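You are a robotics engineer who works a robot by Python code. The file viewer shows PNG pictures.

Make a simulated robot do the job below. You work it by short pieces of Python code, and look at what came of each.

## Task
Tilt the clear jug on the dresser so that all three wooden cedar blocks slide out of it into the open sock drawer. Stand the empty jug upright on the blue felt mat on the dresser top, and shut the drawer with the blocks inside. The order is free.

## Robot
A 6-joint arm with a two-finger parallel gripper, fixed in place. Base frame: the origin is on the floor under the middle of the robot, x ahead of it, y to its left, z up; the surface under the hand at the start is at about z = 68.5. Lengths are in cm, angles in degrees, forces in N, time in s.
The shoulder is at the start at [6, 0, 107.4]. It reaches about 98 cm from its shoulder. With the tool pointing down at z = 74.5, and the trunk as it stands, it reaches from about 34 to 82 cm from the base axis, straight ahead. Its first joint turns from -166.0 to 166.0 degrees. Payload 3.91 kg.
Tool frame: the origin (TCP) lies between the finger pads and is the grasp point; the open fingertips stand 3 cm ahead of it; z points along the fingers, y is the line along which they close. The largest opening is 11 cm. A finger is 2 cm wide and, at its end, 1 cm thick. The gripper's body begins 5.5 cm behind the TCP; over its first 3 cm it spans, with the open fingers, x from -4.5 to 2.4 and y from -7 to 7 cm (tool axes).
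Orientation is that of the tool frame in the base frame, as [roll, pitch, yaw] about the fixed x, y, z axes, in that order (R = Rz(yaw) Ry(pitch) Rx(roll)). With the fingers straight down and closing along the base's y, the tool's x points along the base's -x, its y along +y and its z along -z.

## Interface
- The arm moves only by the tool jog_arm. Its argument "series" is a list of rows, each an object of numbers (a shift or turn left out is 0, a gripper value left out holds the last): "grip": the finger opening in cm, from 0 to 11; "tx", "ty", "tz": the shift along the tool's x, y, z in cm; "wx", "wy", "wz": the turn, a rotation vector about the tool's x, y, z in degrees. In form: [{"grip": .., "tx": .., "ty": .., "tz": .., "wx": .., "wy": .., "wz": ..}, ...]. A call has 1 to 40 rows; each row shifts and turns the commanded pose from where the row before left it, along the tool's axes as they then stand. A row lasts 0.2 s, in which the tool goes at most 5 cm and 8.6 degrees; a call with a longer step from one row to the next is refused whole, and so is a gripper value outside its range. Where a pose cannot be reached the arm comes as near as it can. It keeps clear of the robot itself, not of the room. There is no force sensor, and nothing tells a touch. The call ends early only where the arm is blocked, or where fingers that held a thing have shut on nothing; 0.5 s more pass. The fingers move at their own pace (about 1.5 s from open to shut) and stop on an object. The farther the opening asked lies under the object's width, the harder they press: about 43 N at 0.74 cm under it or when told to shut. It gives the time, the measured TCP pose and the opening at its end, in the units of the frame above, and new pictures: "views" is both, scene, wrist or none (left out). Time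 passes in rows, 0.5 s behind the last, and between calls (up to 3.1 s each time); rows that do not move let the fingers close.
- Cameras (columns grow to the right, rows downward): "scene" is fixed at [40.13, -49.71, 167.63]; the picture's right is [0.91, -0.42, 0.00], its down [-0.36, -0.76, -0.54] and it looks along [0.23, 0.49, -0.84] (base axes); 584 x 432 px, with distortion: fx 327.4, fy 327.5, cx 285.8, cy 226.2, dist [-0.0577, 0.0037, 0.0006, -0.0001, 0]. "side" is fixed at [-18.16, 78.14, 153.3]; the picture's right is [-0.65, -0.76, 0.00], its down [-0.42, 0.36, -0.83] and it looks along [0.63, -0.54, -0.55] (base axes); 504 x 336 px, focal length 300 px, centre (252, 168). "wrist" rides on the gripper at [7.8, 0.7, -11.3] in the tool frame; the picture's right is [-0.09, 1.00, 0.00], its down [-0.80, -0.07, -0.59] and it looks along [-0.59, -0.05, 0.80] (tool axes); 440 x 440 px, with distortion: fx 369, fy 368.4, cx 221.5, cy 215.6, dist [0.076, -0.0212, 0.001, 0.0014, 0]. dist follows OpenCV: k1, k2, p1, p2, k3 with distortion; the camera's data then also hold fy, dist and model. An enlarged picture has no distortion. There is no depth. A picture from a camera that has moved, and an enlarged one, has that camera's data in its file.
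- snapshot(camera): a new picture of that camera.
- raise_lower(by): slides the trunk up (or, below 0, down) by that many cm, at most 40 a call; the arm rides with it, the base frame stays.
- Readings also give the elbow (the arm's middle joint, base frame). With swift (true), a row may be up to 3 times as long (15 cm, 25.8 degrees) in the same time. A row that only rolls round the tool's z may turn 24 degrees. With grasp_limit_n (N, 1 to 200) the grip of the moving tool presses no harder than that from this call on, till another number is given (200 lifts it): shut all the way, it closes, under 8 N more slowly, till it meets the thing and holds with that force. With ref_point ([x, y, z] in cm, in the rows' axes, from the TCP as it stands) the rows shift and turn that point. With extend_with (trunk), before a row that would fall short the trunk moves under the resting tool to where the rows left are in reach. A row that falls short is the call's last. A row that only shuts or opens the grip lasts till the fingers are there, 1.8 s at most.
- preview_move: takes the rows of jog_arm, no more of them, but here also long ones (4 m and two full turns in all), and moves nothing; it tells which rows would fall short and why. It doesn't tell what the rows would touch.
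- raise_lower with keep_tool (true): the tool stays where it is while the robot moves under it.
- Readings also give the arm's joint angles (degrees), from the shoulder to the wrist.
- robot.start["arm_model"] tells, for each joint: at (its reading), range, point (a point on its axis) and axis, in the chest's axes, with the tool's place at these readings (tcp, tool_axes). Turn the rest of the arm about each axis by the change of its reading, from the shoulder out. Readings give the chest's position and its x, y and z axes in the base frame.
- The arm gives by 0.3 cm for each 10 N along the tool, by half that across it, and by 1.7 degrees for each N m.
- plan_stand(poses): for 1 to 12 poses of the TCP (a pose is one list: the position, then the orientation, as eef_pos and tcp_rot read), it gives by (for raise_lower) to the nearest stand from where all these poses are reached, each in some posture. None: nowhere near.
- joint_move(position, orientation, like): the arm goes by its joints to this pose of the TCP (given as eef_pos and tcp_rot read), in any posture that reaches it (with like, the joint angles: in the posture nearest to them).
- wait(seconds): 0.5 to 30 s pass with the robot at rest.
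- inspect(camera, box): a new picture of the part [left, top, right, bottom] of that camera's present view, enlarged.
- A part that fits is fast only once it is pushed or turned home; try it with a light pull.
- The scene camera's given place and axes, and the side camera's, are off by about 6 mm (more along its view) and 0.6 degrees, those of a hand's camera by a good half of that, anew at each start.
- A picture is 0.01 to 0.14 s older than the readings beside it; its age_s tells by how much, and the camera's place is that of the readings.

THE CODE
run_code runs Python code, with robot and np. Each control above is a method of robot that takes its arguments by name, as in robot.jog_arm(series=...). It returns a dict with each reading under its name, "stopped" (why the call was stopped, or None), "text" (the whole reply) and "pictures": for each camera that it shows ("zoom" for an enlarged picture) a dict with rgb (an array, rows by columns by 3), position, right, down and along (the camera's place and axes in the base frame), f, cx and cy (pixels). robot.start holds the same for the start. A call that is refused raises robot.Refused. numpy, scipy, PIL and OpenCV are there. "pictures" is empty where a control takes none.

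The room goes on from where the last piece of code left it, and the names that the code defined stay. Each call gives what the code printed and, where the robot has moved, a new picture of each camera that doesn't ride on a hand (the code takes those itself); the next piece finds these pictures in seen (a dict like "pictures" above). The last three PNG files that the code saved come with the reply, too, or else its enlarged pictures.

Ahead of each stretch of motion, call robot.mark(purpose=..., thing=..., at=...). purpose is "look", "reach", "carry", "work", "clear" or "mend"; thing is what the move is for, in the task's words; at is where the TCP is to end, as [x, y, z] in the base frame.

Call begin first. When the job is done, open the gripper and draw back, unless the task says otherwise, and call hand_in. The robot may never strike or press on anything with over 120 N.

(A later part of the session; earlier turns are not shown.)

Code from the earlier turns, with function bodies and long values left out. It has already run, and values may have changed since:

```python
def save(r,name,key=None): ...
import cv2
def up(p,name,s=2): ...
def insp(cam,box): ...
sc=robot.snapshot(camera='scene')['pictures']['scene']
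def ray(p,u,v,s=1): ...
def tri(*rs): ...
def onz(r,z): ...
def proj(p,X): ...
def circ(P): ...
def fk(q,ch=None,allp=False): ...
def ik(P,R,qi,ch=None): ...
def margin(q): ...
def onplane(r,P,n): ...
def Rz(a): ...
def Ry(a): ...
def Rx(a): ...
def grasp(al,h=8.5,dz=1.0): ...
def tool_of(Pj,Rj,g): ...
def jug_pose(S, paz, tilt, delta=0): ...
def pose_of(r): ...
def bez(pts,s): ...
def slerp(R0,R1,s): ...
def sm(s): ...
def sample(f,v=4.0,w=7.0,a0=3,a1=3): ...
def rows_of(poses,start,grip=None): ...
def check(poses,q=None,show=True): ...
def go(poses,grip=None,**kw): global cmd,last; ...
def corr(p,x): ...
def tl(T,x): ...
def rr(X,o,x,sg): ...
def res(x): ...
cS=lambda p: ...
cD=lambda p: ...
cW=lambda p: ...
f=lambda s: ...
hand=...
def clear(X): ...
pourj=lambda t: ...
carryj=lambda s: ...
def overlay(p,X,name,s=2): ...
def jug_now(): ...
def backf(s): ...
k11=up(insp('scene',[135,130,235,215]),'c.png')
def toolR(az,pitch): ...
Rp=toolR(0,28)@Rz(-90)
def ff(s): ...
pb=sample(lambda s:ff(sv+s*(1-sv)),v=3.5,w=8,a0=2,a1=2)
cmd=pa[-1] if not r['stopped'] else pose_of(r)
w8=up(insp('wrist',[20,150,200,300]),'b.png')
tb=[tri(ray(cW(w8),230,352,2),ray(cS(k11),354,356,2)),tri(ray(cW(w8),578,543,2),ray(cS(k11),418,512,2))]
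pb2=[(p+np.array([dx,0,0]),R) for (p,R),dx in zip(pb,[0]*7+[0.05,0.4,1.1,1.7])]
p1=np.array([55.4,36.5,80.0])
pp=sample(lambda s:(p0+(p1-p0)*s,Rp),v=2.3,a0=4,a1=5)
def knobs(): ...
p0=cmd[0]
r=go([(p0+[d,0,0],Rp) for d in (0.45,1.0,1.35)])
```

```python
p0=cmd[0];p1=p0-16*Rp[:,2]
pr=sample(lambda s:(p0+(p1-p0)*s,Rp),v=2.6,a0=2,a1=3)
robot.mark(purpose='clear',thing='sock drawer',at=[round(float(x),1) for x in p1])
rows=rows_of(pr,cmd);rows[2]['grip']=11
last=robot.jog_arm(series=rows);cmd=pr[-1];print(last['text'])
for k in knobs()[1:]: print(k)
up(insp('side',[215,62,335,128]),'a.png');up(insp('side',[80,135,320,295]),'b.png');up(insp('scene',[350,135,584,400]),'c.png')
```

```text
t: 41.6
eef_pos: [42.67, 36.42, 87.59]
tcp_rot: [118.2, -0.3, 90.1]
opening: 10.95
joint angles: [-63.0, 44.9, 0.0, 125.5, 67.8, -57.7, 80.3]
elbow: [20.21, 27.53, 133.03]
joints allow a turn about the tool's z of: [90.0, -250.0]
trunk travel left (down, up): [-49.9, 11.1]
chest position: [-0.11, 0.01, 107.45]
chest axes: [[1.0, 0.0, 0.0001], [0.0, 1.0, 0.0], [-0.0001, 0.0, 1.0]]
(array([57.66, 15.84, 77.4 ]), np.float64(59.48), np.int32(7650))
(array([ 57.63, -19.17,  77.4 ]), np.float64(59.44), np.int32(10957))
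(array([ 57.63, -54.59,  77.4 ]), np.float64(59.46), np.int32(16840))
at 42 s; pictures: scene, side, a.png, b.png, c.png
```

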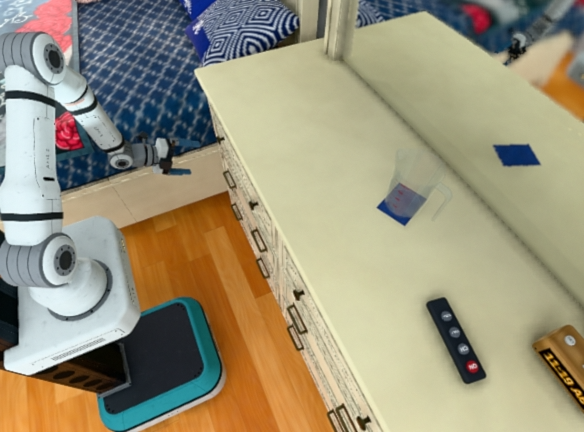

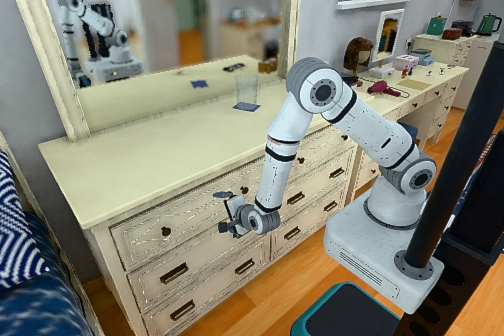

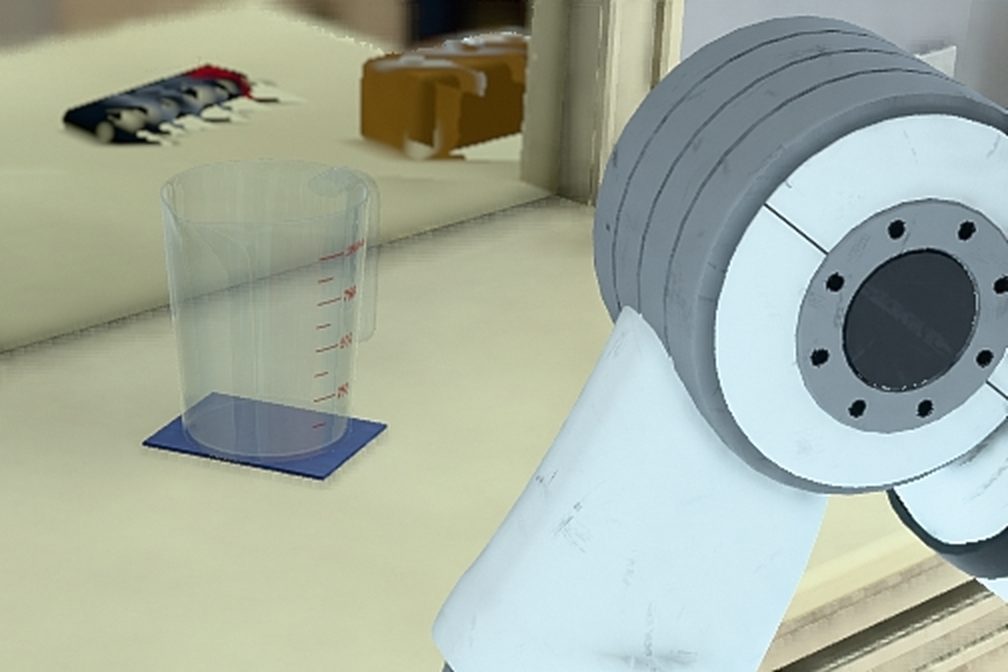

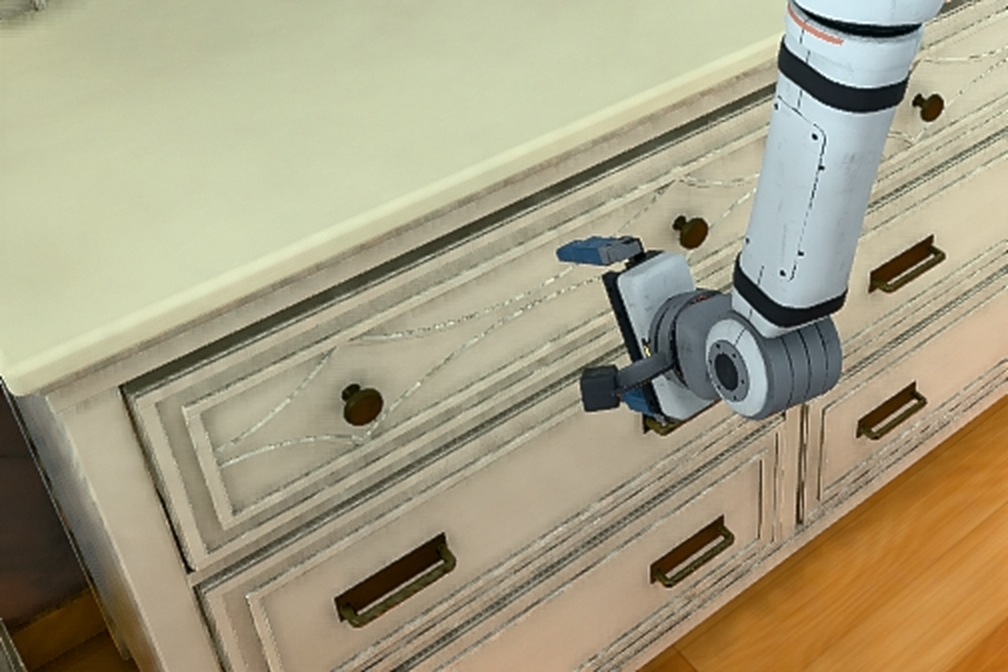

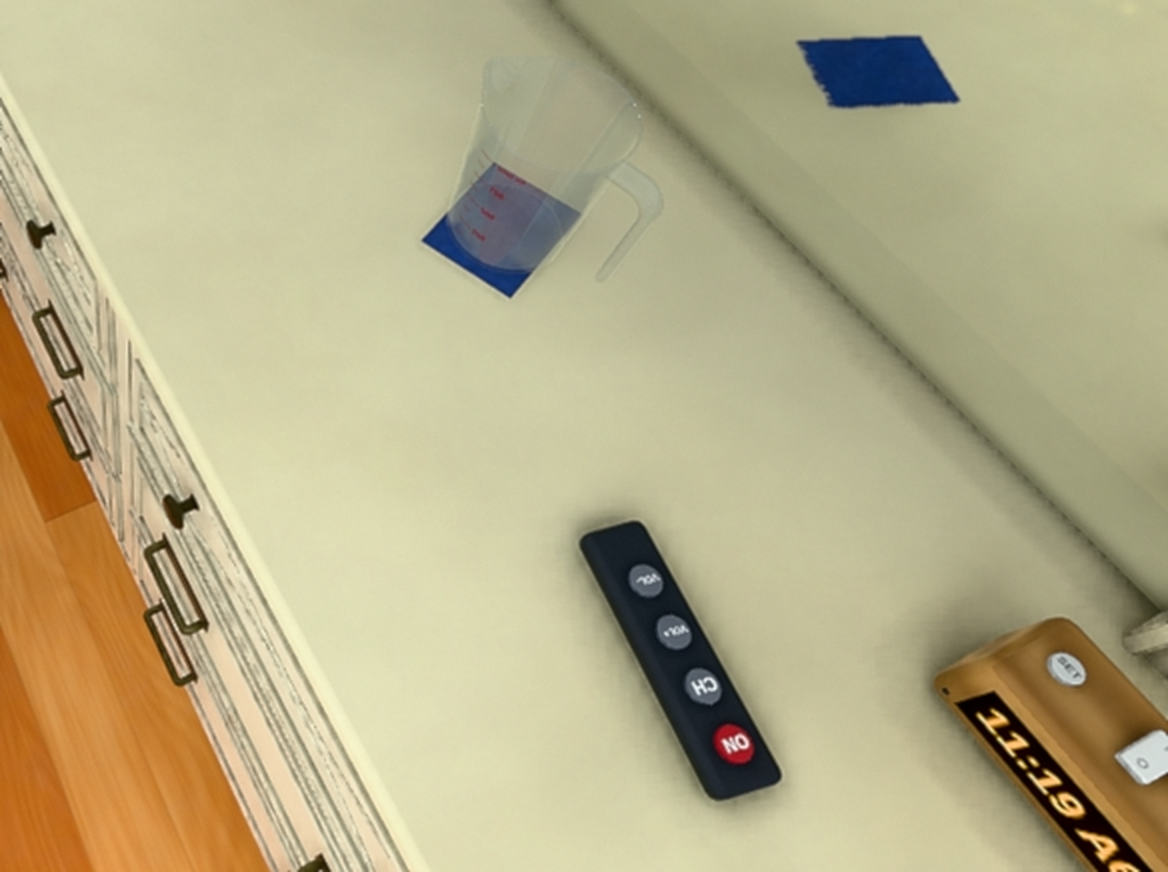

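Request:
hand_in()

```text
Handed in.
```

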